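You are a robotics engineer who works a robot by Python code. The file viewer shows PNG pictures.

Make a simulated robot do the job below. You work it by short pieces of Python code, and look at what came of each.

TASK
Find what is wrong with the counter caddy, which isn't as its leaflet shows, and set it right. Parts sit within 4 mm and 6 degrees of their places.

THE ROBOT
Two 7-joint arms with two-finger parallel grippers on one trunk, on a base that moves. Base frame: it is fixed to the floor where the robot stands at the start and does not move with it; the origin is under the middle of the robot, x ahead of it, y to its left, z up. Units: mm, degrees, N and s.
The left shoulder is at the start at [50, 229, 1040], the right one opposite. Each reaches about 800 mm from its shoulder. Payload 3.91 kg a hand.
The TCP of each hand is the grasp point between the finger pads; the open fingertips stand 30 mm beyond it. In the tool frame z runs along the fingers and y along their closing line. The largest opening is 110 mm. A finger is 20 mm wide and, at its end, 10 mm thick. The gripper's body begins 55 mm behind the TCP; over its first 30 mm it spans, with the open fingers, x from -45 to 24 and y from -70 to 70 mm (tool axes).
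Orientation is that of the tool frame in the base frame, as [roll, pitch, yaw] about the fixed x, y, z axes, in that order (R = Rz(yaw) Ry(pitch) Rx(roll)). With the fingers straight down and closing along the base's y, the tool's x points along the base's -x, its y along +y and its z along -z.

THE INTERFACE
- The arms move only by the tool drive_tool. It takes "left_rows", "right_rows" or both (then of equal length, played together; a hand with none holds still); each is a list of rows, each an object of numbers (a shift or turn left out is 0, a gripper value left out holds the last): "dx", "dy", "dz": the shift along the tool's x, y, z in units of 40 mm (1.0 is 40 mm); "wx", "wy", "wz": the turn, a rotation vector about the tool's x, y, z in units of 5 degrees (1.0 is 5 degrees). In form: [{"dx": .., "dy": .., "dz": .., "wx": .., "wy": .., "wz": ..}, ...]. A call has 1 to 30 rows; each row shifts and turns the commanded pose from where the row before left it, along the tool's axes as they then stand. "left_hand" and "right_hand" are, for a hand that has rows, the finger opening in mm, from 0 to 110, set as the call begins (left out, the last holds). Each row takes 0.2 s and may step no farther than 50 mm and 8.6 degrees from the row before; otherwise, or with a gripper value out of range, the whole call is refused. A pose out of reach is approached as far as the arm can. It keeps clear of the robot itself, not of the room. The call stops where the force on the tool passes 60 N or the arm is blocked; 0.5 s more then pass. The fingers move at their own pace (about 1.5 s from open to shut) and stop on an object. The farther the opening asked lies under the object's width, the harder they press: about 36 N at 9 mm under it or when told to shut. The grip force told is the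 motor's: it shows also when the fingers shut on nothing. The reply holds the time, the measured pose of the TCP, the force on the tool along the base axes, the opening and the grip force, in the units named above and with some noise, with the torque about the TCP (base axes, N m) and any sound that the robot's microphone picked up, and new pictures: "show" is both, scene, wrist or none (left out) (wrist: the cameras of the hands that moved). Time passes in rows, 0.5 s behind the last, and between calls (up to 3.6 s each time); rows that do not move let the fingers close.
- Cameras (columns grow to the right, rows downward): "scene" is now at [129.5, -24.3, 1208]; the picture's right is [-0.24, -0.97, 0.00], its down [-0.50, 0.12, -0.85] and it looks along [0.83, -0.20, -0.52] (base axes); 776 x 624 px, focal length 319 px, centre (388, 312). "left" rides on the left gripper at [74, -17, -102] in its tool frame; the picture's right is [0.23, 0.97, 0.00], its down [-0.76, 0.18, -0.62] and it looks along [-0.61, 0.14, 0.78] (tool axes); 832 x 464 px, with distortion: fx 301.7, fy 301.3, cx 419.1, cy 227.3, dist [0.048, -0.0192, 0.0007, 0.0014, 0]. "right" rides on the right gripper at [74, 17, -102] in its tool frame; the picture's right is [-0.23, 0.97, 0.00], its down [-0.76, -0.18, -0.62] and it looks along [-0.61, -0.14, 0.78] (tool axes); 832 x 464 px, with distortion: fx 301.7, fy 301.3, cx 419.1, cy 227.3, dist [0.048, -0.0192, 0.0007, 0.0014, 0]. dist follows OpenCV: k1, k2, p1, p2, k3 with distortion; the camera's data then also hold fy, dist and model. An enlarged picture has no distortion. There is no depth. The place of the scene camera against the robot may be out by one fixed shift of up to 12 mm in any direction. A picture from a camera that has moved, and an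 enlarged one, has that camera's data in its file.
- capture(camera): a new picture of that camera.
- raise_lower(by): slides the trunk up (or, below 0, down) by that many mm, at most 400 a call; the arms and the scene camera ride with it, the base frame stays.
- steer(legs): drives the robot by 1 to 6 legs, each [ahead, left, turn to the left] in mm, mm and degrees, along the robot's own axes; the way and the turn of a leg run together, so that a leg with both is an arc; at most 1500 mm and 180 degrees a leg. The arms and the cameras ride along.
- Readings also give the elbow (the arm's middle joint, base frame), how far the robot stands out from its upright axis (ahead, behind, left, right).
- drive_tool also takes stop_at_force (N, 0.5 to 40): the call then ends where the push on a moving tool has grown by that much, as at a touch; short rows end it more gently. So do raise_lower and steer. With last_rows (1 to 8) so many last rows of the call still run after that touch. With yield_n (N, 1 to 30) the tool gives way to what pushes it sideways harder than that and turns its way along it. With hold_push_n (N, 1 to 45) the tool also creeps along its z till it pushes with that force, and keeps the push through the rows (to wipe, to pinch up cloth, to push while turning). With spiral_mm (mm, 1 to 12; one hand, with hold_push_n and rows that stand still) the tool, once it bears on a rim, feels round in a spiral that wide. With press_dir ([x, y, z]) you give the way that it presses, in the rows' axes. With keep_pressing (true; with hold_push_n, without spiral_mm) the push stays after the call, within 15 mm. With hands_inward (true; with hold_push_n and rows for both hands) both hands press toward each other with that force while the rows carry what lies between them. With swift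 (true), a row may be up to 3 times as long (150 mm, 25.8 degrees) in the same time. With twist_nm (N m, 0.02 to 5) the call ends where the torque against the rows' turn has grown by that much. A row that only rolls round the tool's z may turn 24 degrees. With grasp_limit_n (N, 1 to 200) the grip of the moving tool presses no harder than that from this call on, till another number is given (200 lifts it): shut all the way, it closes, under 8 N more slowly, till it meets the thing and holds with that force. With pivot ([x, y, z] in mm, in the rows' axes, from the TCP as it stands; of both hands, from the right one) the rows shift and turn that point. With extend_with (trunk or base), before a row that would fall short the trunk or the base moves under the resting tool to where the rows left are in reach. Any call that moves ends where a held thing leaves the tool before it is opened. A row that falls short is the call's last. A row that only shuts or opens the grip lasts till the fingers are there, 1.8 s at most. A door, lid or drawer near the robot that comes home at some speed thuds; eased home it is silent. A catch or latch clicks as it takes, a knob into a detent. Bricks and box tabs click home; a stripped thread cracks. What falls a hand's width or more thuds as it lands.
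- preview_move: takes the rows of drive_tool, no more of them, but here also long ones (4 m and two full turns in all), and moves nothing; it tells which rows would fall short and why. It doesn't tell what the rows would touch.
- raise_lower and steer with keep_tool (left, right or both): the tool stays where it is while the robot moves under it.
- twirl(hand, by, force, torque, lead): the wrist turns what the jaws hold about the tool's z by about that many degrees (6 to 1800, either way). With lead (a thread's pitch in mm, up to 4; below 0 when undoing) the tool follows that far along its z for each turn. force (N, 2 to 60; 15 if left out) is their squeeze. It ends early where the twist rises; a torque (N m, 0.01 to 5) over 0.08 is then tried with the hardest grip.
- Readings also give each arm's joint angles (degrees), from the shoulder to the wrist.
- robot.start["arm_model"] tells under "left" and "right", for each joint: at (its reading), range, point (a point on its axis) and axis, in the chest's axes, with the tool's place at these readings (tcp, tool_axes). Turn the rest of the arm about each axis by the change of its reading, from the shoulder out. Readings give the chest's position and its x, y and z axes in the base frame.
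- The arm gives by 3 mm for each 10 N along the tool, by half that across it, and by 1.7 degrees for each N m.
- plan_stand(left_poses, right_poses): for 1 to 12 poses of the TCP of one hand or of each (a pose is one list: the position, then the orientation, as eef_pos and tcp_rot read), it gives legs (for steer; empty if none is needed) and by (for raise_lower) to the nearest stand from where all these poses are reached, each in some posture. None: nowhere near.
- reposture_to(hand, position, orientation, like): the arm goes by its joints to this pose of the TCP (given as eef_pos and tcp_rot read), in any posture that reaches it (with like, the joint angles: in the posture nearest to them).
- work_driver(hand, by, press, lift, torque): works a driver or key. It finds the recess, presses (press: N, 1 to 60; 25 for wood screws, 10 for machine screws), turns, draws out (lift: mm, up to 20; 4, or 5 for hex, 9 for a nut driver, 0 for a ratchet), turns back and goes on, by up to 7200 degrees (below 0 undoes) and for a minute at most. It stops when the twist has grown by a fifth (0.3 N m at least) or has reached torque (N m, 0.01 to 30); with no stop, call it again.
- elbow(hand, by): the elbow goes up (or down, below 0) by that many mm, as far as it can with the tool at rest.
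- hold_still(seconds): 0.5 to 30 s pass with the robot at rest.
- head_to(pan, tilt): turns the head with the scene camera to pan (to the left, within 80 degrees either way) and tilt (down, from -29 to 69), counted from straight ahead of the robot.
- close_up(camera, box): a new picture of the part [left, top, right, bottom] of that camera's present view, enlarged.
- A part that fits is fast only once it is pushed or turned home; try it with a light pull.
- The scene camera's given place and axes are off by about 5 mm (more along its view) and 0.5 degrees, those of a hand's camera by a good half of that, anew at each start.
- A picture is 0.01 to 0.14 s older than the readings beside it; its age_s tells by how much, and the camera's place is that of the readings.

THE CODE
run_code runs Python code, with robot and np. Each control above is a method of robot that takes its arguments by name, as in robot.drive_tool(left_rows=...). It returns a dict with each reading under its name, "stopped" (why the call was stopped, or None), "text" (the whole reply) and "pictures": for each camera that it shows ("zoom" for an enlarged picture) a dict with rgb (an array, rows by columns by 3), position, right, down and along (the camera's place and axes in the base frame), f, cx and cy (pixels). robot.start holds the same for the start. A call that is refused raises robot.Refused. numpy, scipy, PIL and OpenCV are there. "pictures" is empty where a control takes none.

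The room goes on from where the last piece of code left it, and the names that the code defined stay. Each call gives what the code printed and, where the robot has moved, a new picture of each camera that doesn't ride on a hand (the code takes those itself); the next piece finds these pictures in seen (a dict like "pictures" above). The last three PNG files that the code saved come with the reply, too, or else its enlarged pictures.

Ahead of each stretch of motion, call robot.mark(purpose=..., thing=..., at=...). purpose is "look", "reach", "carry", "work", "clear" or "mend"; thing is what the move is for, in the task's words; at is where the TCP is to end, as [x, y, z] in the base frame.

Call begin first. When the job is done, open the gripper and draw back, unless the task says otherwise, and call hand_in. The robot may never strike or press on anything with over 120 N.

Request:
begin()

```text
The code runs in /workdir/runs/start0.
time: 0.0
left_eef_pos: [442.1, 191.9, 1011.0]
left_tcp_rot: [180.0, 0.0, -179.9]
left_contact_force: [-0.2, -0.6, 0.0]
left_ft_torque: [0.0, -0.02, 0.01]
left_width: 109.8
left_gripper_force: 0.1
left_joint angles: [95.3, 41.1, -67.1, 99.6, 99.1, -115.2, 61.4]
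left_elbow: [293.2, 417.6, 1072.2]
right_eef_pos: [321.2, -145.1, 1044.6]
right_tcp_rot: [180.0, 0.0, -179.9]
right_contact_force: [-0.1, 0.3, 0.2]
right_ft_torque: [0.02, -0.01, 0.02]
right_width: 110.0
right_gripper_force: 0.1
right_joint angles: [101.3, 39.4, -62.0, 119.1, -63.1, 115.2, -92.0]
right_elbow: [292.8, -407.9, 1101.7]
trunk travel left (down, up): [-260.0, 243.0]
robot x, y, heading: [-0.1, -2.8, -0.0]
stands out: [487.0, 295.0, 490.0, 481.0]
chest position: [0.0, -0.0, 1040.0]
chest axes: [[1.0, 0.0, 0.0], [0.0, 1.0, 0.0], [0.0, 0.0, 1.0]]
head pan, tilt: [-13.6, 31.3]
at 0 s; pictures: scene
```

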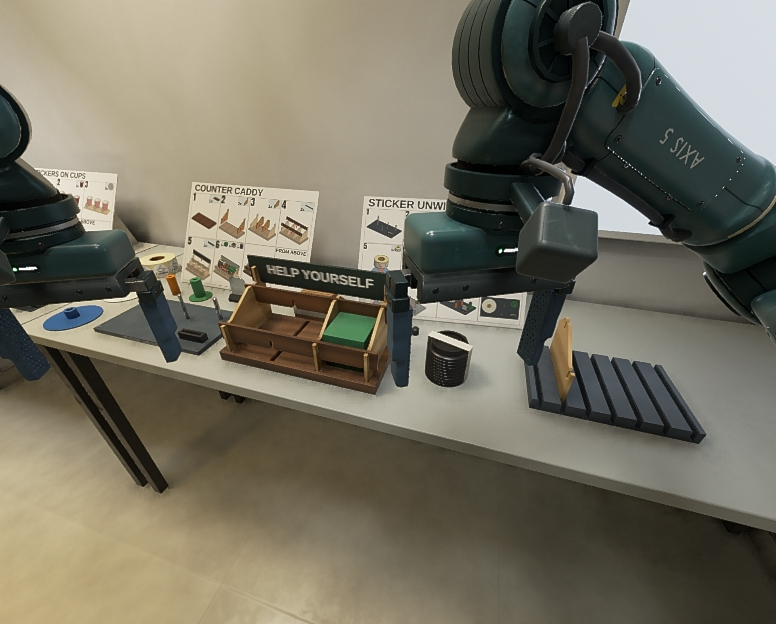

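```python
from PIL import Image
def save(p,n): Image.fromarray(p['rgb']).save(n)
print(robot.start.keys())
r=robot.close_up(camera='scene',box=[175,170,335,300]); save(r['pictures']['zoom'],'a.png'); print(r['text'])
r=robot.close_up(camera='scene',box=[205,240,405,400]); save(r['pictures']['zoom'],'b.png')
r=robot.close_up(camera='scene',box=[400,280,720,460]); save(r['pictures']['zoom'],'c.png')
print({k:v for k,v in r['pictures']['zoom'].items() if k!='rgb'})
```

```text
dict_keys(['stopped', 'text', 'time', 'left_eef_pos', 'left_tcp_rot', 'left_contact_force', 'left_ft_torque', 'left_width', 'left_gripper_force', 'left_joint angles', 'left_elbow', 'right_eef_pos', 'right_tcp_rot', 'right_contact_force', 'right_ft_torque', 'right_width', 'right_gripper_force', 'right_joint angles', 'right_elbow', 'trunk travel left (down, up)', 'robot x, y, heading', 'stands out', 'chest position', 'chest axes', 'head pan, tilt', 'pictures', 'arm_model'])
4.80 times; it has an f, cx and cy of its own
{'position': array([ 129.5,  -24.3, 1208. ]), 'right': array([-0.2355, -0.9719,  0.    ]), 'down': array([-0.5049,  0.1224, -0.8545]), 'along': array([ 0.8304, -0.2013, -0.5195]), 'f': 772.6, 'cx': -29.1, 'cy': 171.4, 'age_s': 0.044}
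at 0 s; pictures: a.png, b.png, c.png
```

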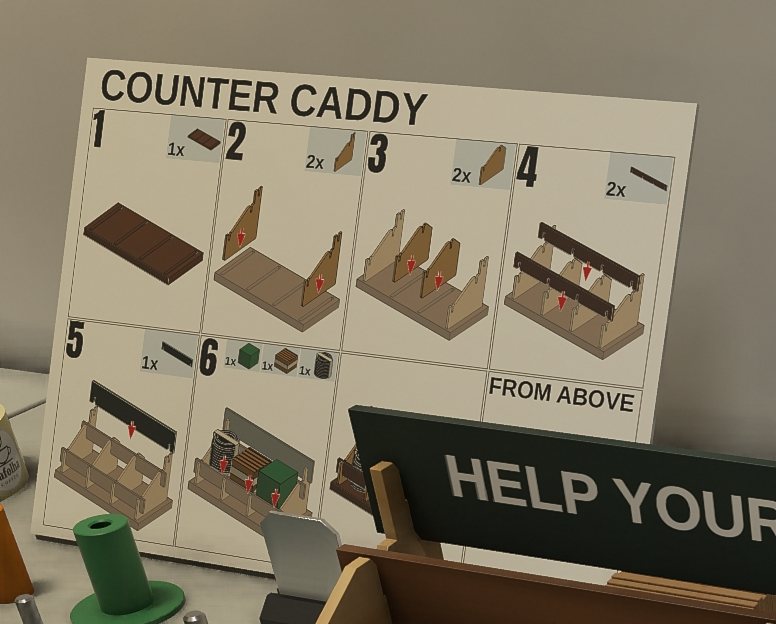

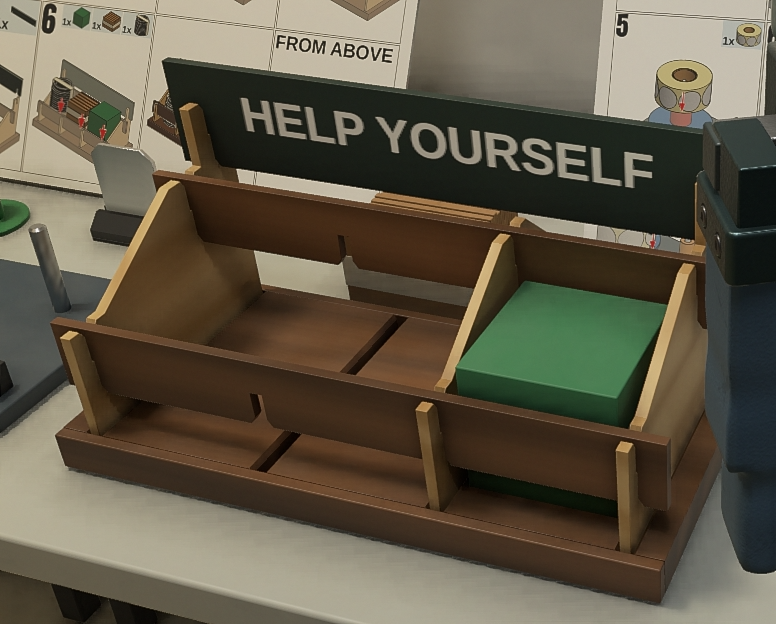

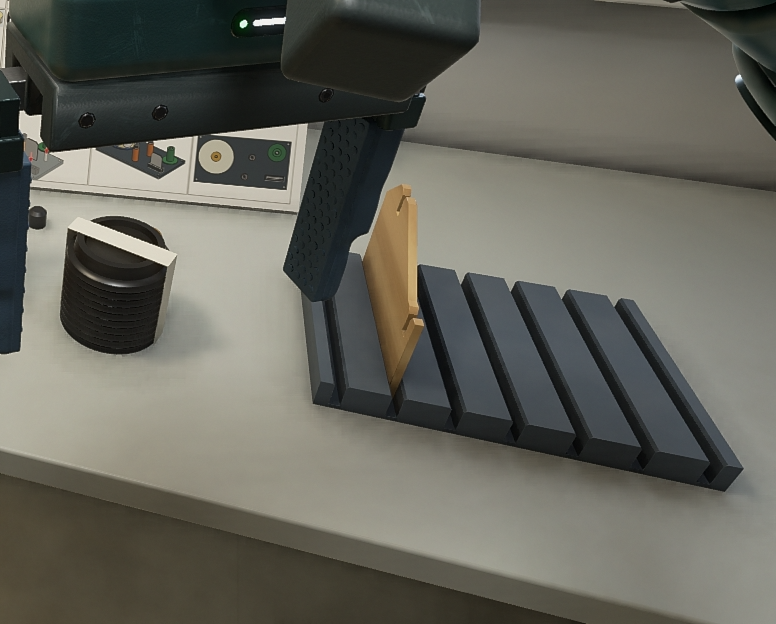

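```python
r=robot.capture(camera='left'); pl=r['pictures']['left']; save(pl,'a.png')
r=robot.capture(camera='right'); pr=r['pictures']['right']; save(pr,'b.png')
print({k:v for k,v in pl.items() if k!='rgb'});print({k:v for k,v in pr.items() if k!='rgb'})
r=robot.close_up(camera='scene',box=[180,230,280,300]); save(r['pictures']['zoom'],'c.png'); print(r['text'])
print(robot.start['arm_model'])
```

```text
{'position': array([ 368.4,  174.4, 1114.8]), 'right': array([-2.278e-01,  9.737e-01,  2.000e-04]), 'down': array([0.7617, 0.1781, 0.623 ]), 'along': array([ 0.6066,  0.1421, -0.7822]), 'f': 301.7, 'cx': 419.1, 'cy': 227.3, 'fy': 301.3, 'dist': array([ 0.048 , -0.0192,  0.0007,  0.0014,  0.    ]), 'model': 'radial', 'age_s': 0.041}
{'position': array([ 247.9, -129.9, 1146.4]), 'right': array([ 2.289e-01,  9.734e-01, -3.000e-04]), 'down': array([ 0.761 , -0.1786,  0.6236]), 'along': array([ 0.607 , -0.143 , -0.7818]), 'f': 301.7, 'cx': 419.1, 'cy': 227.3, 'fy': 301.3, 'dist': array([ 0.048 , -0.0192,  0.0007,  0.0014,  0.    ]), 'model': 'radial', 'age_s': 0.021}
7.76 times; it has an f, cx and cy of its own
{'left': {'at': [95.34, 41.11, -67.14, 99.6, 99.11, -115.17, 61.38], 'range': [[-66.0, 170.0], [-23.0, 147.0], [-147.0, 147.0], [2.0, 144.0], [-164.0, 164.0], [-115.0, 115.0], [-172.0, 172.0]], 'point': [[50.0, 164.6, 0.0], [50.0, 229.0, 0.0], [119.8, 290.1, 6.5], [293.9, 418.9, 30.6], [352.3, 353.3, 74.3], [440.8, 191.3, 161.0], [440.8, 191.3, 106.0]], 'axis': [[0.0, -1.0, 0.0], [-0.093, 0.0, 0.9957], [-0.7502, -0.6575, -0.0701], [0.34, -0.2927, -0.8937], [-0.4341, 0.7942, -0.4252], [-0.8776, -0.4795, 0.0003], [0.0002, 0.0001, 1.0]], 'slides': [False, False, False, False, False, False, False], 'tcp': [440.8, 191.3, -29.0], 'tool_axes': [[-1.0, -0.0006, 0.0002], [-0.0006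, 1.0, -0.0001], [-0.0002, -0.0001, -1.0]]}, 'right': {'at': [101.29, 39.4, -61.96, 119.08, -63.08, 115.16, -91.95], 'range': [[-66.0, 170.0], [-23.0, 147.0], [-147.0, 147.0], [2.0, 144.0], [-164.0, 164.0], [-115.0, 115.0], [-172.0, 172.0]], 'point': [[50.0, -164.6, 0.0], [50.0, -229.0, 0.0], [120.5, -288.0, 14.1], [294.1, -412.1, 58.3], [314.8, -329.7, 107.3], [321.2, -145.2, 194.1], [321.1, -145.2, 139.1]], 'axis': [[0.0, -1.0, 0.0], [0.1958, 0.0, -0.9806], [0.7578, -0.6347, 0.1513], [-0.4654, -0.3633, 0.8071], [0.0313, 0.9046, 0.4252], [-0.9994, 0.0345, 0.0002], [-0.0002, 0.0, -1.0]], 'slides': [False, False, False, False, False, False, False], 'tcp': [321.1, -145.2, 4.1], 'tool_axes': [[-1.0, 0.0005, 0.0002], [0.0005, 1.0, 0.0], [-0.0002, 0.0, -1.0]]}}
at 0 s; pictures: a.png, b.png, c.png
```

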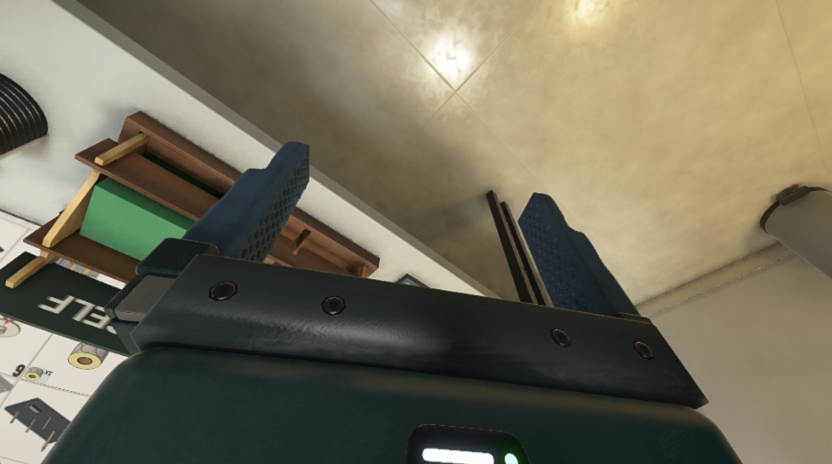

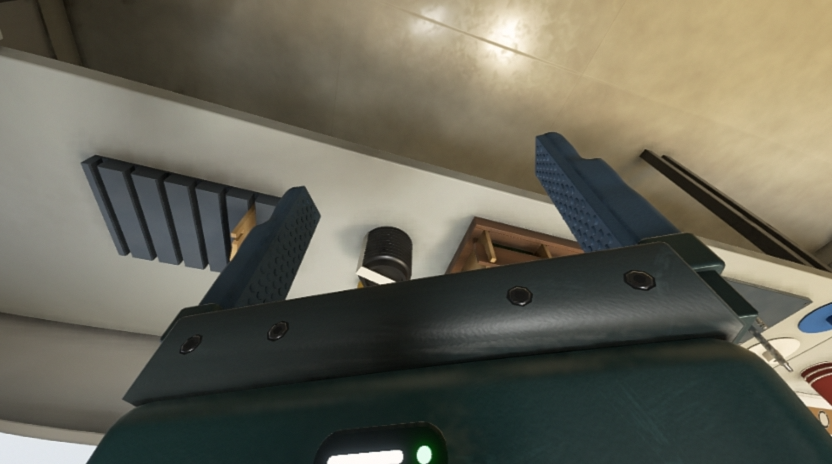

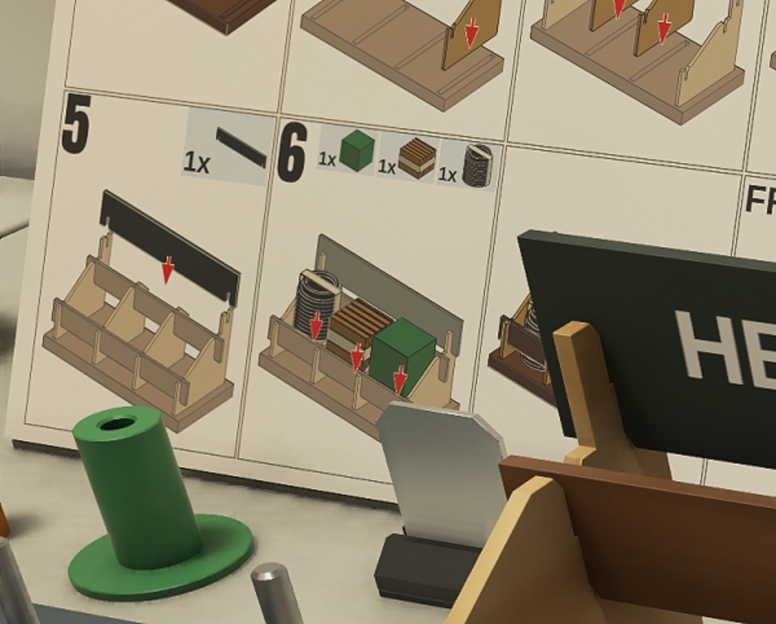

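```python
import cv2
from scipy.spatial.transform import Rotation as Rot
def ray(p,u,v):
    f=p['f']; fy=p.get('fy',f)
    if 'dist' in p and p['dist'] is not None:
        K=np.array([[f,0,p['cx']],[0,fy,p['cy']],[0,0,1]])
        x,y=cv2.undistortPoints(np.array([[[u,v]]],float),K,np.array(p['dist'],float))[0,0]
    else: x,y=(u-p['cx'])/f,(v-p['cy'])/fy
    d=np.array(p['right'])*x+np.array(p['down'])*y+np.array(p['along'])
    return np.array(p['position'],float),d/np.linalg.norm(d)
def onz(p,u,v,z):
    o,d=ray(p,u,v); return o+d*(z-o[2])/d[2]
def tri(*obs):
    A=np.zeros((3,3));b=np.zeros(3);rs=[ray(*o) for o in obs]
    for o,d in rs:
        M=np.eye(3)-np.outer(d,d);A+=M;b+=M@o
    X=np.linalg.solve(A,b)
    return X,[round(float(np.linalg.norm(np.cross(X-o,d))),1) for o,d in rs]
def proj(p,X):
    X=np.atleast_2d(np.array(X,float))-np.array(p['position'])
    c=np.stack([X@p['right'],X@p['down'],X@p['along']],1)
    f=p['f']; fy=p.get('fy',f)
    K=np.array([[f,0,p['cx']],[0,fy,p['cy']],[0,0,1]])
    d=np.array(p['dist'],float) if 'dist' in p and p['dist'] is not None else np.zeros(5)
    return cv2.projectPoints(c,np.zeros(3),np.zeros(3),K,d)[0][:,0]
def zoom(cam,box,n=None):
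    p=robot.close_up(camera=cam,box=[int(b) for b in box])['pictures']['zoom']
    if n: save(p,n)
    return p
np.set_printoptions(precision=1,suppress=True)
s0=robot.start['pictures']['scene']
zl=zoom('left',[0,80,320,300],'a.png')
zr=zoom('right',[340,190,600,310],'b.png')
zr2=zoom('right',[60,130,320,290],'c.png')
zs=zoom('scene',[205,240,405,400]); zs2=zoom('scene',[400,280,720,460])
```

```text
at 0 s; pictures: a.png, b.png, c.png
```

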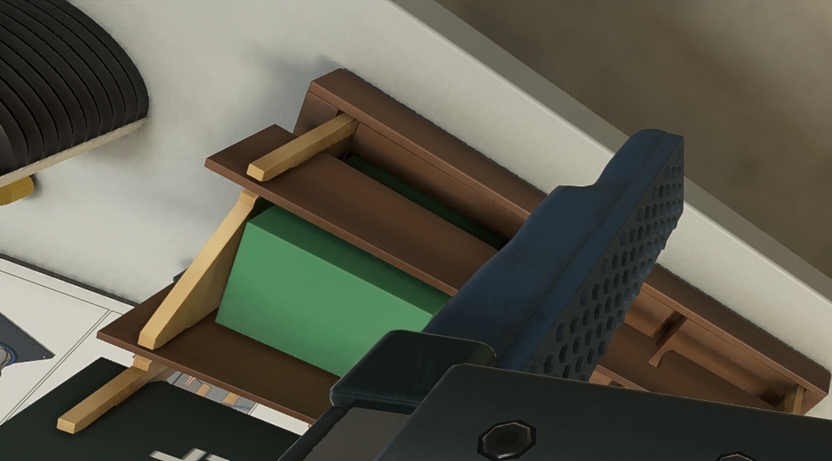

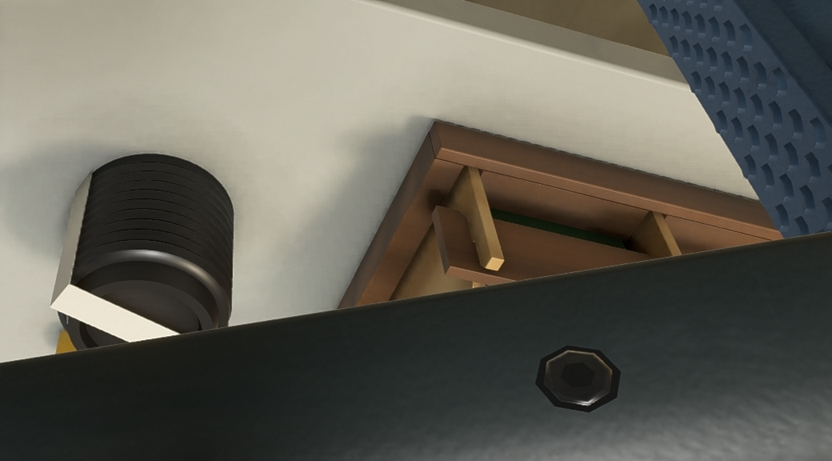

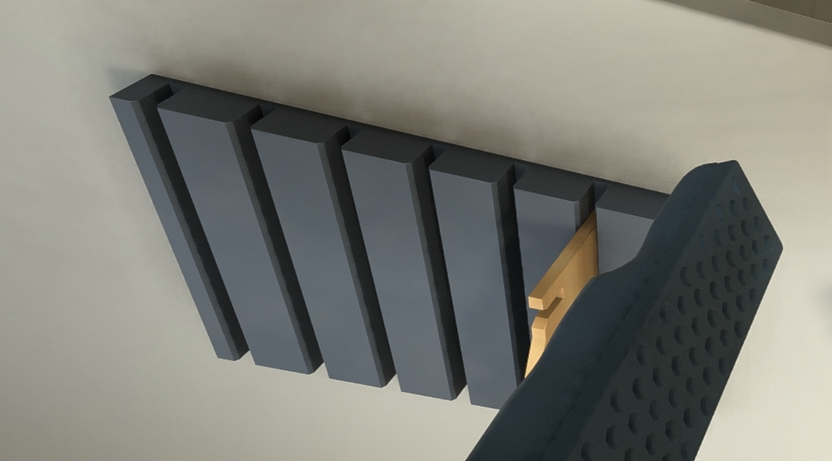

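```python
print('FR bottom',tri((zs,660,603),(zl,341,68),(zr,436,120)))
print('FR bottom LR',tri((zl,341,68),(zr,436,120)))
print('FR top',tri((zs,664,569),(zl,312,81),(zr,437,147)))
print('FR top LR',tri((zl,312,81),(zr,437,147)))
print('post top',tri((zs,625,447),(zl,256,172),(zr,494,264)))
print('post top LR',tri((zl,256,172),(zr,494,264)))
print('front rail R top',tri((zs,668,443),(zl,206,159),(zr,447,268)))
print('front rail R top LR',tri((zl,206,159),(zr,447,268)))
print('rack FR bottom',tri((zs2,726,491),(zr2,152,74)))
print('rack FR top',tri((zs2,744,468),(zr2,110,96)))
print('rack BR top',tri((zs2,633,300),(zr2,218,357)))
print('div post',tri((zs2,418,322),(zr2,537,302)))
print('FL top',tri((zs,55,435),(zl,829,390)))
```

```text
FR bottom (array([ 551.4, -105.7,  759.4]), [5.6, 0.2, 5.4])
FR bottom LR (array([ 552.4, -109. ,  753.6]), [1.7, 1.7])
FR top (array([ 553. , -108.1,  778.7]), [6.1, 0.8, 5.6])
FR top LR (array([ 553.9, -111.4,  772.6]), [1.5, 1.5])
post top (array([571.4, -94.7, 842.2]), [5.5, 0.8, 4.8])
post top LR (array([572.2, -97.6, 837.8]), [1.2, 1.2])
front rail R top (array([ 569.5, -114.9,  842. ]), [5.8, 0.9, 5.1])
front rail R top LR (array([ 570.3, -118.2,  837.4]), [1.3, 1.3])
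rack FR bottom (array([ 322.2, -568.9,  779.1]), [2.4, 2.4])
rack FR top (array([ 321.5, -566.1,  803.4]), [2.3, 2.3])
rack BR top (array([ 449.6, -621.5,  820.5]), [1.9, 1.9])
div post (array([ 426.3, -396.2,  866.3]), [2.6, 2.6])
FL top (array([697.9, 188.2, 804.9]), [4.2, 4.2])
at 0 s; pictures: none, as the robot has not moved
```

```python
from scipy.optimize import least_squares
obs=[[(zs,660,603),(zl,341,68),(zr,436,120)],[(zs,664,569),(zl,312,81),(zr,437,147)],[(zs,625,447),(zl,256,172),(zr,494,264)],[(zs,668,443),(zl,206,159),(zr,447,268)]]
for o in obs:
    X,_=tri(*o[1:]); oo,d=ray(*o[0]); v=X-oo; print(X, v-d*(v@d))
for (u,v) in [(60,342),(200,380),(400,431),(600,482),(770,526)]:
    print(onz(s0,u,v,755))
print('base top',onz(zs,664,569,780),onz(zs,55,435,780))
print('base top L',onz(zl,312,81,773),onz(zl,829,390,773))
print('base bottom L',onz(zl,341,68,754),onz(zl,828,370,754))
print('edge R',onz(pr,0,48,754),onz(pr,450,175,754))
print('rack',onz(zr2,152,74,754),onz(zr2,668,196,754),onz(zr2,110,96,779),onz(zr2,218,357,779))
print('rack s',onz(zs2,726,491,762),onz(zs2,313,402,762),onz(zs2,744,468,787),onz(zs2,633,300,787))
z=zoom('scene',[530,305,610,410],'a.png')
z=zoom('scene',[225,250,305,320],'b.png')
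z=zoom('scene',[212,190,292,250],'c.png')
```

```text
[ 552.4 -109.   753.6] [-6.2 -5.9 -4.9]
[ 553.9 -111.4  772.6] [-6.9 -5.5 -5.9]
[572.2 -97.6 837.8] [-5.3 -5.4 -5.4]
[ 570.3 -118.2  837.4] [-5.7 -5.9 -5.5]
[903.7 587.9 755. ]
[685.6 232.8 755. ]
[ 471.4 -128.1  755. ]
[ 317.3 -387.8  755. ]
[ 216.  -556.4  755. ]
base top [ 559.3 -105.7  780. ] [739.6 200.6 780. ]
base top L [ 555.3 -112.2  773. ] [726.  191.8 773. ]
base bottom L [ 554.  -109.9  754. ] [723.8 188.7 754. ]
edge R [ 192.8 -601.9  754. ] [ 467.7 -135.5  754. ]
rack [ 327.3 -602.9  754. ] [ 448.1 -395.4  754. ] [ 326.8 -601.1  779. ] [ 476.3 -688.   779. ]
rack s [ 329.5 -586.6  762. ] [ 460.8 -367.   762. ] [ 328.6 -584.   787. ] [ 475.9 -669.3  787. ]
at 0 s; pictures: a.png, b.png, c.png
```

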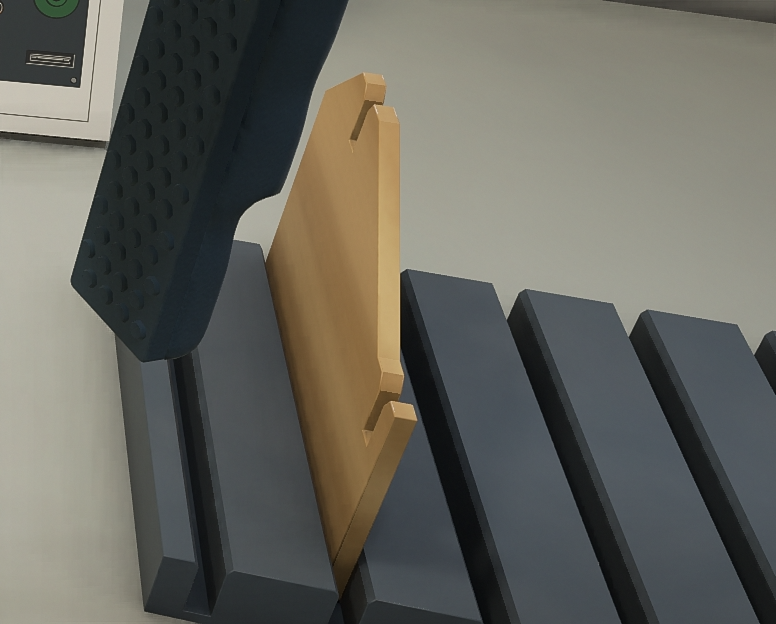

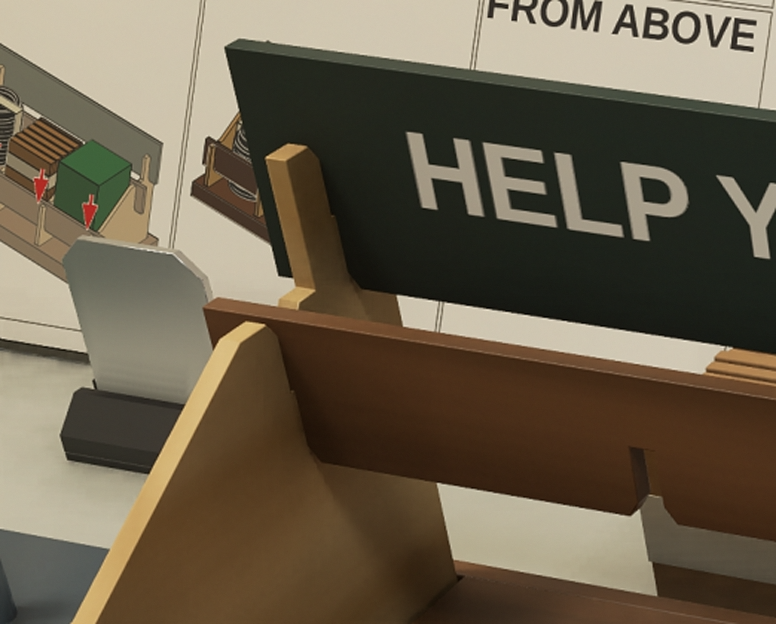

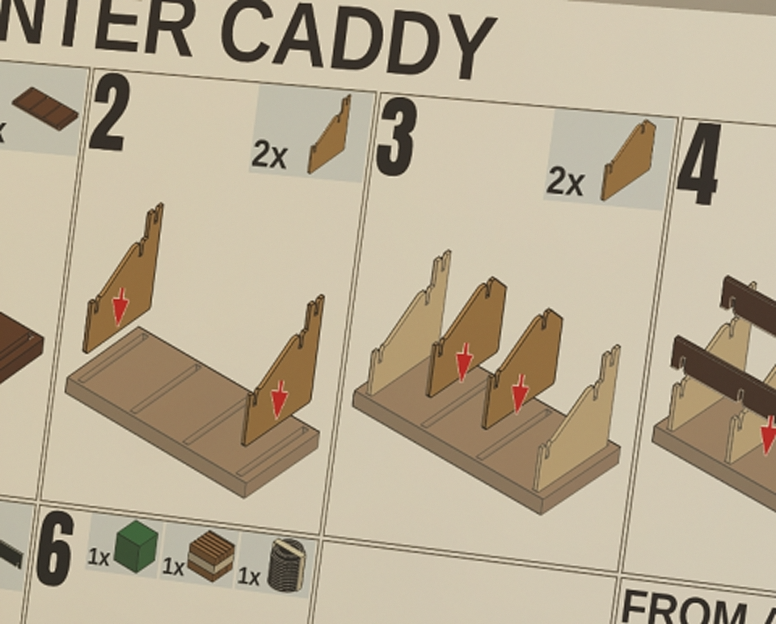

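```python
TH=-30.5
def Rz(a): return Rot.from_euler('z',a,degrees=True).as_matrix()
RT=Rz(TH)
def W(n,u,z): return RT@np.array([n,u,z],float)
def T(X): return RT.T@np.array(X,float)
SOFF=np.array([-6,-5.7,-5.5])
def fix(p):
    q=dict(p); q['position']=np.array(p['position'])+SOFF; return q
f0=fix(s0); fz=fix(zs); fz2=fix(zs2)
print('back rail R top front',T(tri((fz,704,265),(zl,98,337))[0]))
print('side R hump top',T(tri((fz,688,266),(zl,146,342))[0]))
print('lids front bottom',T(onz(fz2,105,351,754)), T(onz(zr,160,155,754)))
print('lid band', T(tri((fz2,172,267),(zr,70,284))[0]))
print('div post',T(tri((fz2,418,322),(zr2,537,302))[0]))
def onn(p,u,v,n):
    o,d=ray(p,u,v); o=T(o); d=T(d); return o+d*(n-o[0])/d[0]
def onu(p,u,v,uu):
    o,d=ray(p,u,v); o=T(o); d=T(d); return o+d*(uu-o[1])/d[1]
print('post',T([572.2,-97.6,837.8]))
for nm,(u,v) in dict(post=(256,172),hump=(146,342),nub=(142,362),post2=(66,425)).items(): print(nm,onu(zl,u,v,206.3))
for nm,(u,v) in dict(fr_top=(206,159),fr_bot=(275,124),br_top=(98,335),sign_bot=(100,357)).items(): print(nm,onu(zl,u,v,187.5))
AM=robot.start['arm_model']
def fk(hand,q):
    m=AM[hand]; R=np.eye(3); t=np.zeros(3); pts=[]
    for i in range(7):
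        a=np.array(m['axis'][i]); a=a/np.linalg.norm(a); p=np.array(m['point'][i])
        pts.append(R@p+t)
        Ri=Rot.from_rotvec(a*np.radians(q[i]-m['at'][i])).as_matrix()
        t=t+R@(p-Ri@p); R=R@Ri
    return R@np.array(m['tcp'])+t, R@np.array(m['tool_axes']).T, pts
def down(yaw): return Rot.from_euler('xyz',[180,0,yaw],degrees=True).as_matrix()
def ik(hand,p,R,q0=None):
    m=AM[hand]; rg=np.array(m['range']); q0=np.array(m['at'] if q0 is None else q0,float); q0=np.clip(q0,rg[:,0]+1,rg[:,1]-1)
    mid=rg.mean(1); hw=(rg[:,1]-rg[:,0])/2
    def f(q):
        P,RR,_=fk(hand,q)
        return np.r_[P-p,Rot.from_matrix(RR@R.T).as_rotvec()*300,0.5*((q-mid)/hw)**3]
    s=least_squares(f,q0,bounds=(rg[:,0],rg[:,1]))
    return s.x,np.linalg.norm(s.fun[:6])
keys={'right':[(550,358,850,90),(550,358,850,270),(690,358,950,90),(690,358,1010,90),(675,-105,815,180),(675,-225,815,180),(700,-145,860,180),(640,408,870,180),(640,408,1000,180),(610,70,820,180)],
      'left':[(665,358,890,270),(665,358,890,90),(750,380,820,180),(750,380,1000,180),(605,358,830,180)]}
for n0,u0,h in [(200,290,1150),(200,290,1220)]:
    print(n0,u0,h)
    for hand in keys:
        for n,u,z,y in keys[hand]:
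            q,e=ik(hand,np.array([n-n0,u-u0,z-h]),down(y)); print(hand,(n,u,z,y),q,round(e,1))
```

```text
back rail R top front [635.  195.6 887.6]
side R hump top [642.7 206.7 878.6]
lids front bottom [591.6  66.1 754. ] [591.6  59.5 754. ]
lid band [607.1  27.  838.6]
div post [ 617.5 -150.7  820. ]
post [542.6 206.3 837.8]
post [543.9 206.3 838.2]
hump [644.1 206.3 878. ]
nub [664.1 206.3 877.1]
post2 [672.9 206.3 913.7]
fr_top [553.1 187.5 837.6]
fr_bot [552.9 187.5 796.4]
br_top [657.6 187.5 876.4]
sign_bot [683.1 187.5 872.5]
200 290 1150
right (550, 358, 850, 90) [  83.4    2.7 -103.5   96.4  -98.3   77.1    5.4] 0.0
right (550, 358, 850, 270) [  93.6   -0.7 -113.7   97.4  -90.    66.1 -172. ] 5.2
right (690, 358, 950, 90) [ 95.1  -1.7 -99.8  66.9 -81.4  82.9 -22.4] 0.0
right (690, 358, 1010, 90) [ 103.    -2.  -100.2   66.1  -73.7   85.8  -23.7] 0.0
right (675, -105, 815, 180) [  71.8   61.7  -90.9   84.4  -97.2   72.4 -156.1] 0.0
right (675, -225, 815, 180) [  78.    66.4 -100.4   71.8  -90.    67.7 -172. ] 18.1
right (700, -145, 860, 180) [  78.1   61.5  -90.9   76.1  -92.8   77.6 -165. ] 0.0
right (640, 408, 870, 180) [  83.5   -8.3  -99.    67.4  -92.9   80.1 -103.5] 0.0
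right (640, 408, 1000, 180) [ 102.1   -7.7  -98.4   69.7  -75.2   85.  -104.1] 0.0
right (610, 70, 820, 180) [  74.5   51.8  -97.2  109.1 -105.8   75.1 -120. ] 0.0
left (665, 358, 890, 270) [ 84.2  24.3 -95.   92.5  84.4 -82.9 158.9] 0.0
left (665, 358, 890, 90) [ 86.3  24.1 -97.8  92.6  86.2 -80.9 -21. ] 0.0
left (750, 380, 820, 180) [ 74.5  16.6 -90.2  64.4  78.5 -79.4  48.9] 0.0
left (750, 380, 1000, 180) [ 99.   19.  -97.4  70.8  99.5 -88.6  51.1] 0.0
left (605, 358, 830, 180) [ 76.7  26.9 -98.1 103.1  75.  -79.2  78.4] 0.0
200 290 1220
right (550, 358, 850, 90) [  71.9    2.3 -104.1   90.2 -108.7   76.     2.5] 0.0
right (550, 358, 850, 270) [  91.3   -6.7 -125.6   91.2  -90.    54.2 -172. ] 4.5
right (690, 358, 950, 90) [ 85.4  -2.3 -99.   64.6 -90.4  80.  -22.7] 0.0
right (690, 358, 1010, 90) [ 93.7  -1.7 -99.7  66.8 -82.7  82.5 -22.3] 0.0
right (675, -105, 815, 180) [  64.    56.7  -91.2   76.3  -99.1   64.4 -158.1] 0.0
right (675, -225, 815, 180) [  69.9   61.4 -101.5   65.5  -90.    58.6 -172. ] 24.5
right (700, -145, 860, 180) [  69.1   57.5  -89.7   69.8  -94.7   69.9 -166.9] 0.0
right (640, 408, 870, 180) [  73.4   -9.9  -98.8   61.  -101.8   77.1 -106.5] 0.0
right (640, 408, 1000, 180) [  92.2   -7.7  -98.8   69.9  -84.7   82.2 -102.9] 0.0
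right (610, 70, 820, 180) [  65.2   48.2  -97.2  101.5 -112.6   68.9 -121.4] 0.0
left (665, 358, 890, 270) [ 67.3  22.8 -84.4  88.   69.2 -85.9 154.9] 0.0
left (665, 358, 890, 90) [ 75.2  22.8 -95.2  88.   76.5 -78.7 -22.8] 0.0
left (750, 380, 820, 180) [ 64.8  12.5 -84.8  54.9  69.8 -75.7  43.8] 0.0
left (750, 380, 1000, 180) [ 89.8  19.2 -95.5  71.   91.7 -84.7  51.7] 0.0
left (605, 358, 830, 180) [ 64.   25.3 -94.4  96.   64.5 -77.7  74.3] 0.0
at 0 s; pictures: none, as the robot has not moved
```

```python
RH=np.array([[0,1,0],[0,0,1],[1,0,0]],float).T  # x=+u,y=+Z,z=+n
RH2=np.array([[0,-1,0],[0,0,-1],[1,0,0]],float).T
for n0,u0,h in [(175,290,1100),(175,290,1160)]:
    print(n0,u0,h)
    for hand,p,R in [('right',(556,358,851),down(90)),('right',(675,-230,813),down(0)),('right',(675,-230,813),down(180)),('right',(690,-150,850),down(180)),('right',(690,-150,850),down(0)),('right',(615,408,862),down(180)),('right',(615,408,862),down(0)),('right',(615,408,1000),down(180)),('right',(608,458,860),down(135)),('right',(608,458,980),down(135)),
       ('left',(645,378,856),RH),('left',(645,378,856),RH2),('left',(520,378,870),RH),('left',(600,690,950),RH),('left',(750,400,830),down(180)),('left',(750,400,1030),down(180))]:
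        q,e=ik(hand,np.array(p)-[n0,u0,h],R); print(hand,p,q,round(e,1),fk(hand,q)[2][3]+[n0,u0,h])
def pose(p,R): return list(map(float,W(*p)))+list(map(float,Rot.from_matrix(RT@R).as_euler('xyz',degrees=True)))
r=robot.plan_stand(left_poses=[pose((645,378,856),RH),pose((750,400,830),down(180))],right_poses=[pose((675,-230,813),down(0)),pose((690,-150,850),down(180)),pose((608,458,860),down(135))]); print(r['text'])
print(W(175,290,0))
```

```text
175 290 1100
right (556, 358, 851) [  91.4    3.  -102.    93.1  -89.3   78.    -0.1] 0.0 [ 535.6   64.6 1103.2]
right (675, -230, 813) [ 76.4  62.5 -87.6  61.5 -90.9  78.5  -1. ] 0.0 [ 381.5 -204.8 1063. ]
right (675, -230, 813) [  83.5   64.9  -99.    69.7  -90.    74.3 -172. ] 25.5 [ 372.9 -211.5 1080.1]
right (690, -150, 850) [  84.3   60.1  -92.6   73.   -90.5   82.  -167. ] 0.0 [ 396.1 -197.7 1082. ]
right (690, -150, 850) [ 84.1  60.1 -92.3  73.  -90.7  82.1  13. ] 0.0 [ 396.1 -197.7 1081.5]
right (615, 408, 862) [  89.6   -7.9  -98.9   69.4  -87.2   81.6 -102.9] 0.0 [ 529.4  123.  1094.9]
right (615, 408, 862) [ 89.7  -7.9 -99.   69.4 -87.1  81.5  77.1] 0.0 [ 529.4  123.1 1095.3]
right (615, 408, 1000) [ 108.7   -8.2  -97.9   67.4  -68.8   87.7 -106.1] 0.0 [ 513.8  124.9 1194.9]
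right (608, 458, 860) [ 87.2 -17.8 -96.8  57.6 -89.   83.5 -59.6] 0.0 [ 513.7  174.5 1083.5]
right (608, 458, 980) [104.8 -18.  -96.7  56.6 -72.1  88.5 -61.5] 0.0 [ 504.7  175.6 1171.5]
left (645, 378, 856) [  8.2  21.5 -50.2 114.5 -61.2 -56.1 -14.8] 0.0 [279.7 618.  810.7]
left (645, 378, 856) [ -9.1   0.2 -28.1 114.5 -65.  -30.9 146.9] 0.0 [193.1 510.7 791.1]
left (520, 378, 870) [-10.   25.2 -56.5 131.  -77.1 -62.2 -16.3] 0.0 [186.  636.1 815. ]
left (600, 690, 950) [ 18.5 100.5 -60.8 130.2 -57.5 -53.2  50.1] 0.0 [ 221.8  827.  1140.3]
left (750, 400, 830) [ 82.3  17.7 -91.9  61.7  85.5 -82.8  44.4] 0.0 [ 523.6  594.  1059. ]
left (750, 400, 1030) [107.   16.  -98.4  58.6 105.8 -95.5  42.1] 0.0 [ 515.9  585.6 1186. ]
175 290 1160
right (556, 358, 851) [  81.7    2.6 -102.7   89.8  -98.4   77.1   -0.9] 0.0 [ 531.7   66.6 1111. ]
right (675, -230, 813) [ 67.8  58.6 -84.5  55.5 -91.8  72.4  -3.4] 0.0 [ 390.9 -193.3 1094.4]
right (675, -230, 813) [  76.9   61.9 -100.5   65.9  -90.    66.3 -172. ] 29.1 [ 383.2 -203.3 1119.5]
right (690, -150, 850) [  75.9   57.8  -90.6   69.3  -92.7   75.6 -168.1] 0.0 [ 401.7 -190.6 1115.4]
right (690, -150, 850) [ 74.8  57.8 -88.8  69.3 -93.5  76.2  11.9] 0.0 [ 401.1 -190.5 1112.5]
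right (615, 408, 862) [  80.9   -8.6  -99.    66.1  -95.3   79.5 -104.1] 0.0 [ 524.2  127.  1108.7]
right (615, 408, 862) [ 80.7  -8.6 -98.7  66.1 -95.5  79.6  75.9] 0.0 [ 524.1  126.9 1107.9]
right (615, 408, 1000) [ 100.7   -7.7  -98.4   69.9  -76.6   84.5 -103.8] 0.0 [ 524.8  122.2 1213.9]
right (608, 458, 860) [ 78.1 -18.8 -96.6  53.6 -97.5  81.2 -61.4] 0.0 [ 505.5  179.6 1098.6]
right (608, 458, 980) [ 96.2 -17.5 -96.8  58.5 -80.4  85.7 -59.7] 0.0 [ 513.2  173.3 1189. ]
left (645, 378, 856) [  7.9  22.  -53.9 104.2 -70.2 -54.9  -1. ] 0.0 [277.  619.9 870.9]
left (645, 378, 856) [ -7.7   5.5 -31.7 104.2 -81.9 -32.5 171. ] 0.0 [200.5 538.  850.9]
left (520, 378, 870) [ -9.4  26.8 -58.5 120.2 -83.5 -62.3  -2.7] 0.0 [188.7 643.3 877.7]
left (600, 690, 950) [  8.8  91.4 -57.8 122.6 -65.1 -56.4  51.2] 0.0 [ 236.9  829.3 1152.6]
left (750, 400, 830) [ 74.2  15.4 -88.1  56.5  78.4 -79.7  41.9] 0.0 [ 517.8  582.1 1077.6]
left (750, 400, 1030) [100.3  17.9 -97.1  62.8 100.5 -91.   44.3] 0.0 [ 521.7  595.4 1211.2]
legs: [[375.0, 75.0, 0.0], [0.0, 0.0, -15.0]]
by: 0.0
[298.  161.1   0. ]
at 0 s; pictures: scene
```

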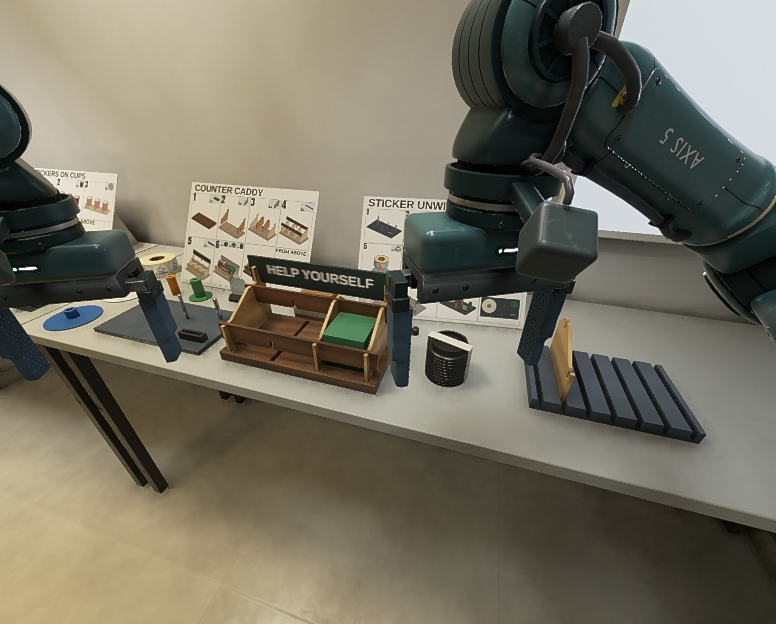

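```python
robot.mark(purpose='reach',thing='counter caddy',at=list(map(float,W(496,145,1155))))
r=robot.raise_lower(by=110); print(r['stopped'])
s1=robot.capture(camera='scene')['pictures']['scene']
z1=zoom('scene',[190,220,410,440],'a.png')
th=np.radians(TH); V=np.array([[np.sin(th),-(1-np.cos(th))],[1-np.cos(th),np.sin(th)]])/th
al=np.linalg.solve(V,W(172,290,0)[:2]-np.array([0,-2]))
print(al)
r=robot.steer(legs=[[float(al[0]),float(al[1]),TH]]); print(r['text']); last=r
```

```text
None
[244.6 239.3]
time: 4.8
left_eef_pos: [768.9, 110.3, 1120.6]
left_tcp_rot: [-180.0, -0.1, 150.2]
left_contact_force: [0.2, -0.3, 0.7]
left_ft_torque: [0.0, 0.0, -0.01]
left_width: 109.8
left_gripper_force: 0.1
left_joint angles: [95.0, 41.0, -66.8, 99.7, 98.9, -115.3, 61.4]
left_elbow: [751.1, 380.1, 1179.7]
right_eef_pos: [497.2, -123.0, 1154.2]
right_tcp_rot: [179.9, 0.0, 150.3]
right_contact_force: [0.1, 0.0, -0.2]
right_ft_torque: [0.0, 0.05, 0.02]
right_width: 110.0
right_gripper_force: 0.2
right_joint angles: [101.2, 39.4, -62.0, 119.2, -63.2, 115.1, -91.9]
right_elbow: [341.6, -339.1, 1206.8]
trunk travel left (down, up): [-371.0, 132.0]
robot x, y, heading: [291.2, 165.6, -29.9]
stands out: [487.0, 295.0, 489.0, 481.0]
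chest position: [291.3, 164.3, 1150.7]
chest axes: [[0.868, -0.4966, -0.0003], [0.4966, 0.868, -0.0001], [0.0003, -0.0001, 1.0]]
head pan, tilt: [-13.6, 31.3]
at 5 s; pictures: scene, a.png
```

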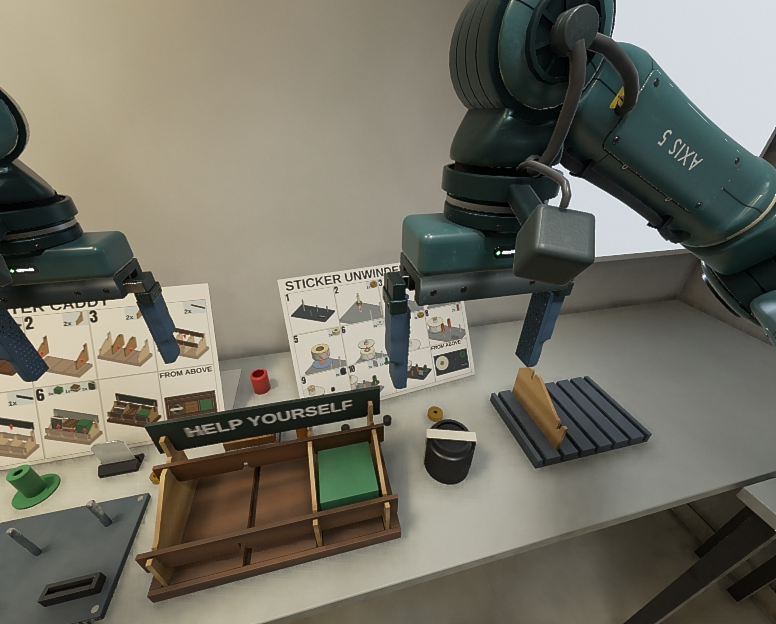

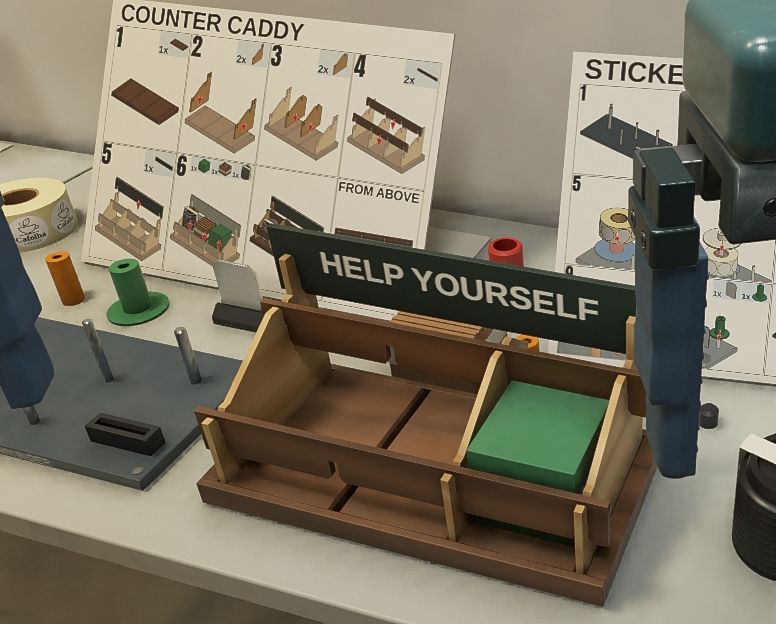

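```python
s2=seen['scene']
zoom('scene',[95,355,225,435],'a.png')
z2=zoom('scene',[120,380,420,620],'b.png')
z2b=zoom('scene',[410,350,660,500],'c.png')
```

```text
at 5 s; pictures: a.png, b.png, c.png
```

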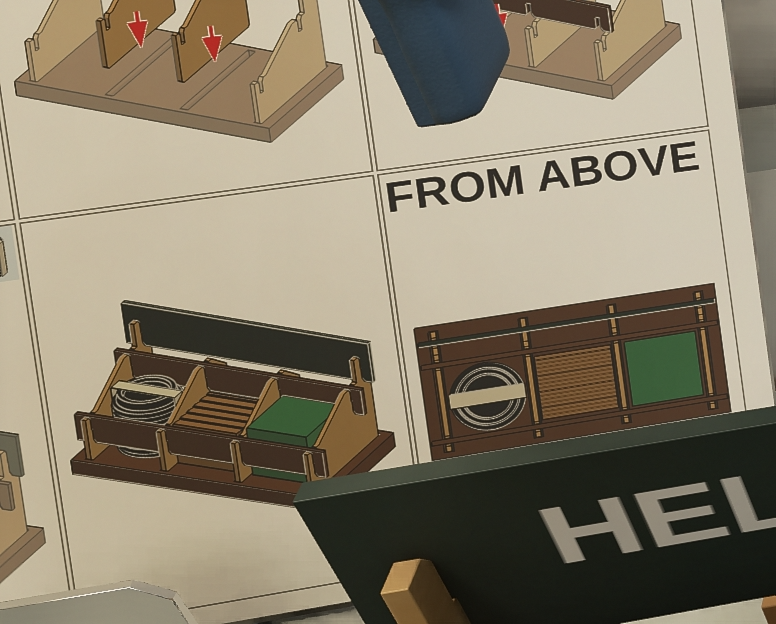

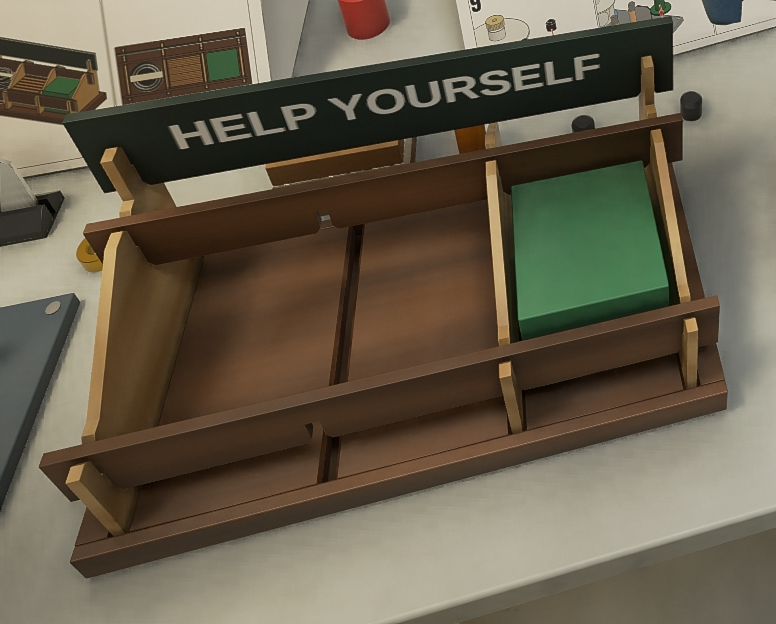

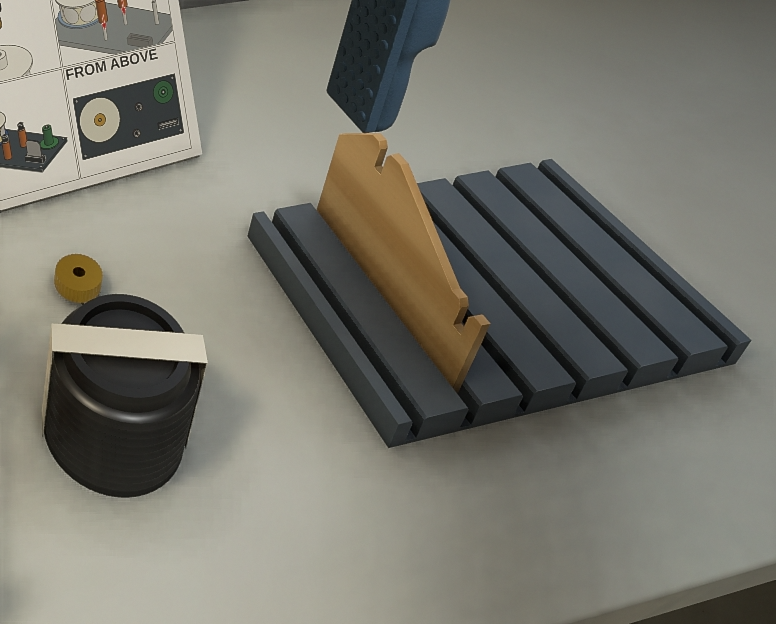

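```python
pl2=robot.capture(camera='left')['pictures']['left']; save(pl2,'a.png')
pr2=robot.capture(camera='right')['pictures']['right']; save(pr2,'b.png')
zoom('scene',[158,378,222,424],'c.png')
```

```text
at 5 s; pictures: a.png, b.png, c.png
```

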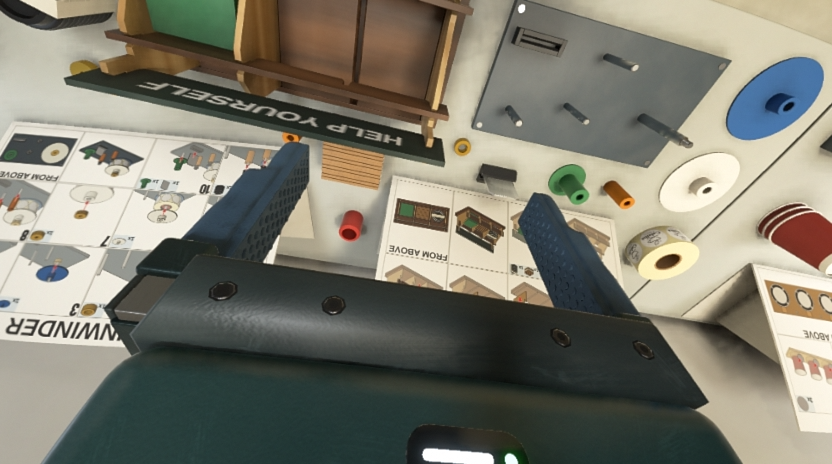

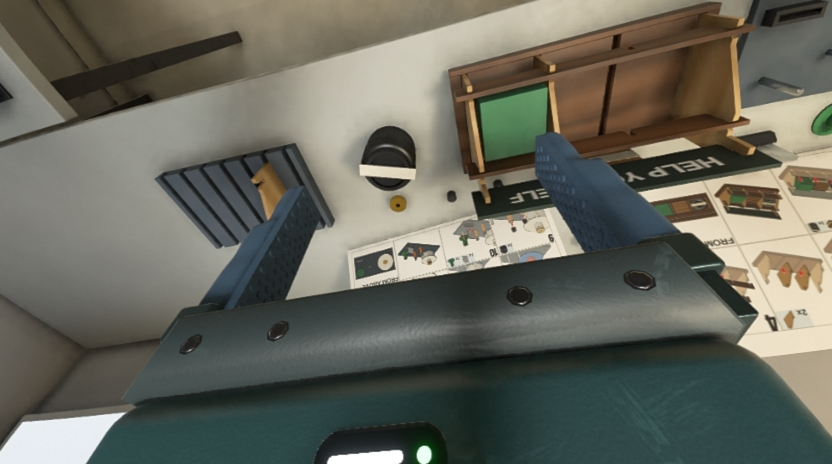

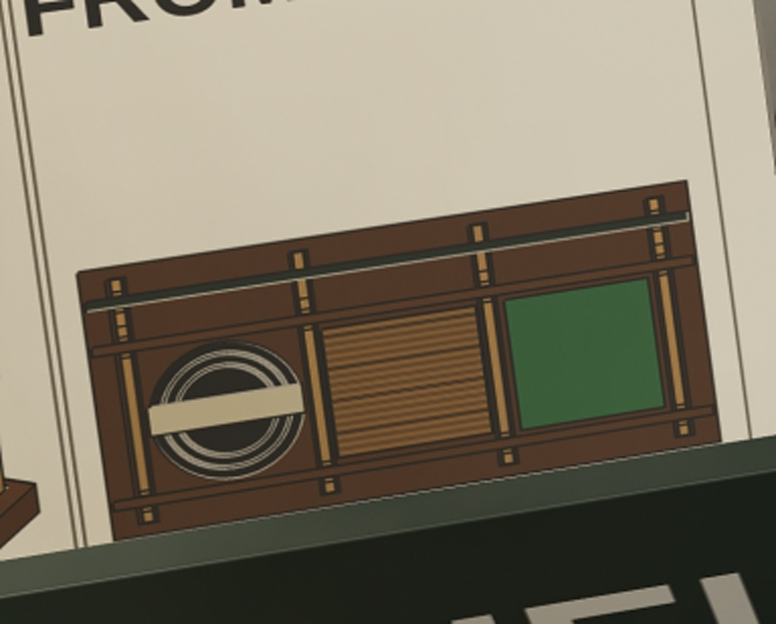

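```python
zl2=zoom('left',[50,0,290,134],'a.png')
zl3=zoom('left',[230,0,570,190],'b.png')
zr3=zoom('right',[420,0,820,224],'c.png')
```

```text
at 5 s; pictures: a.png, b.png, c.png
```

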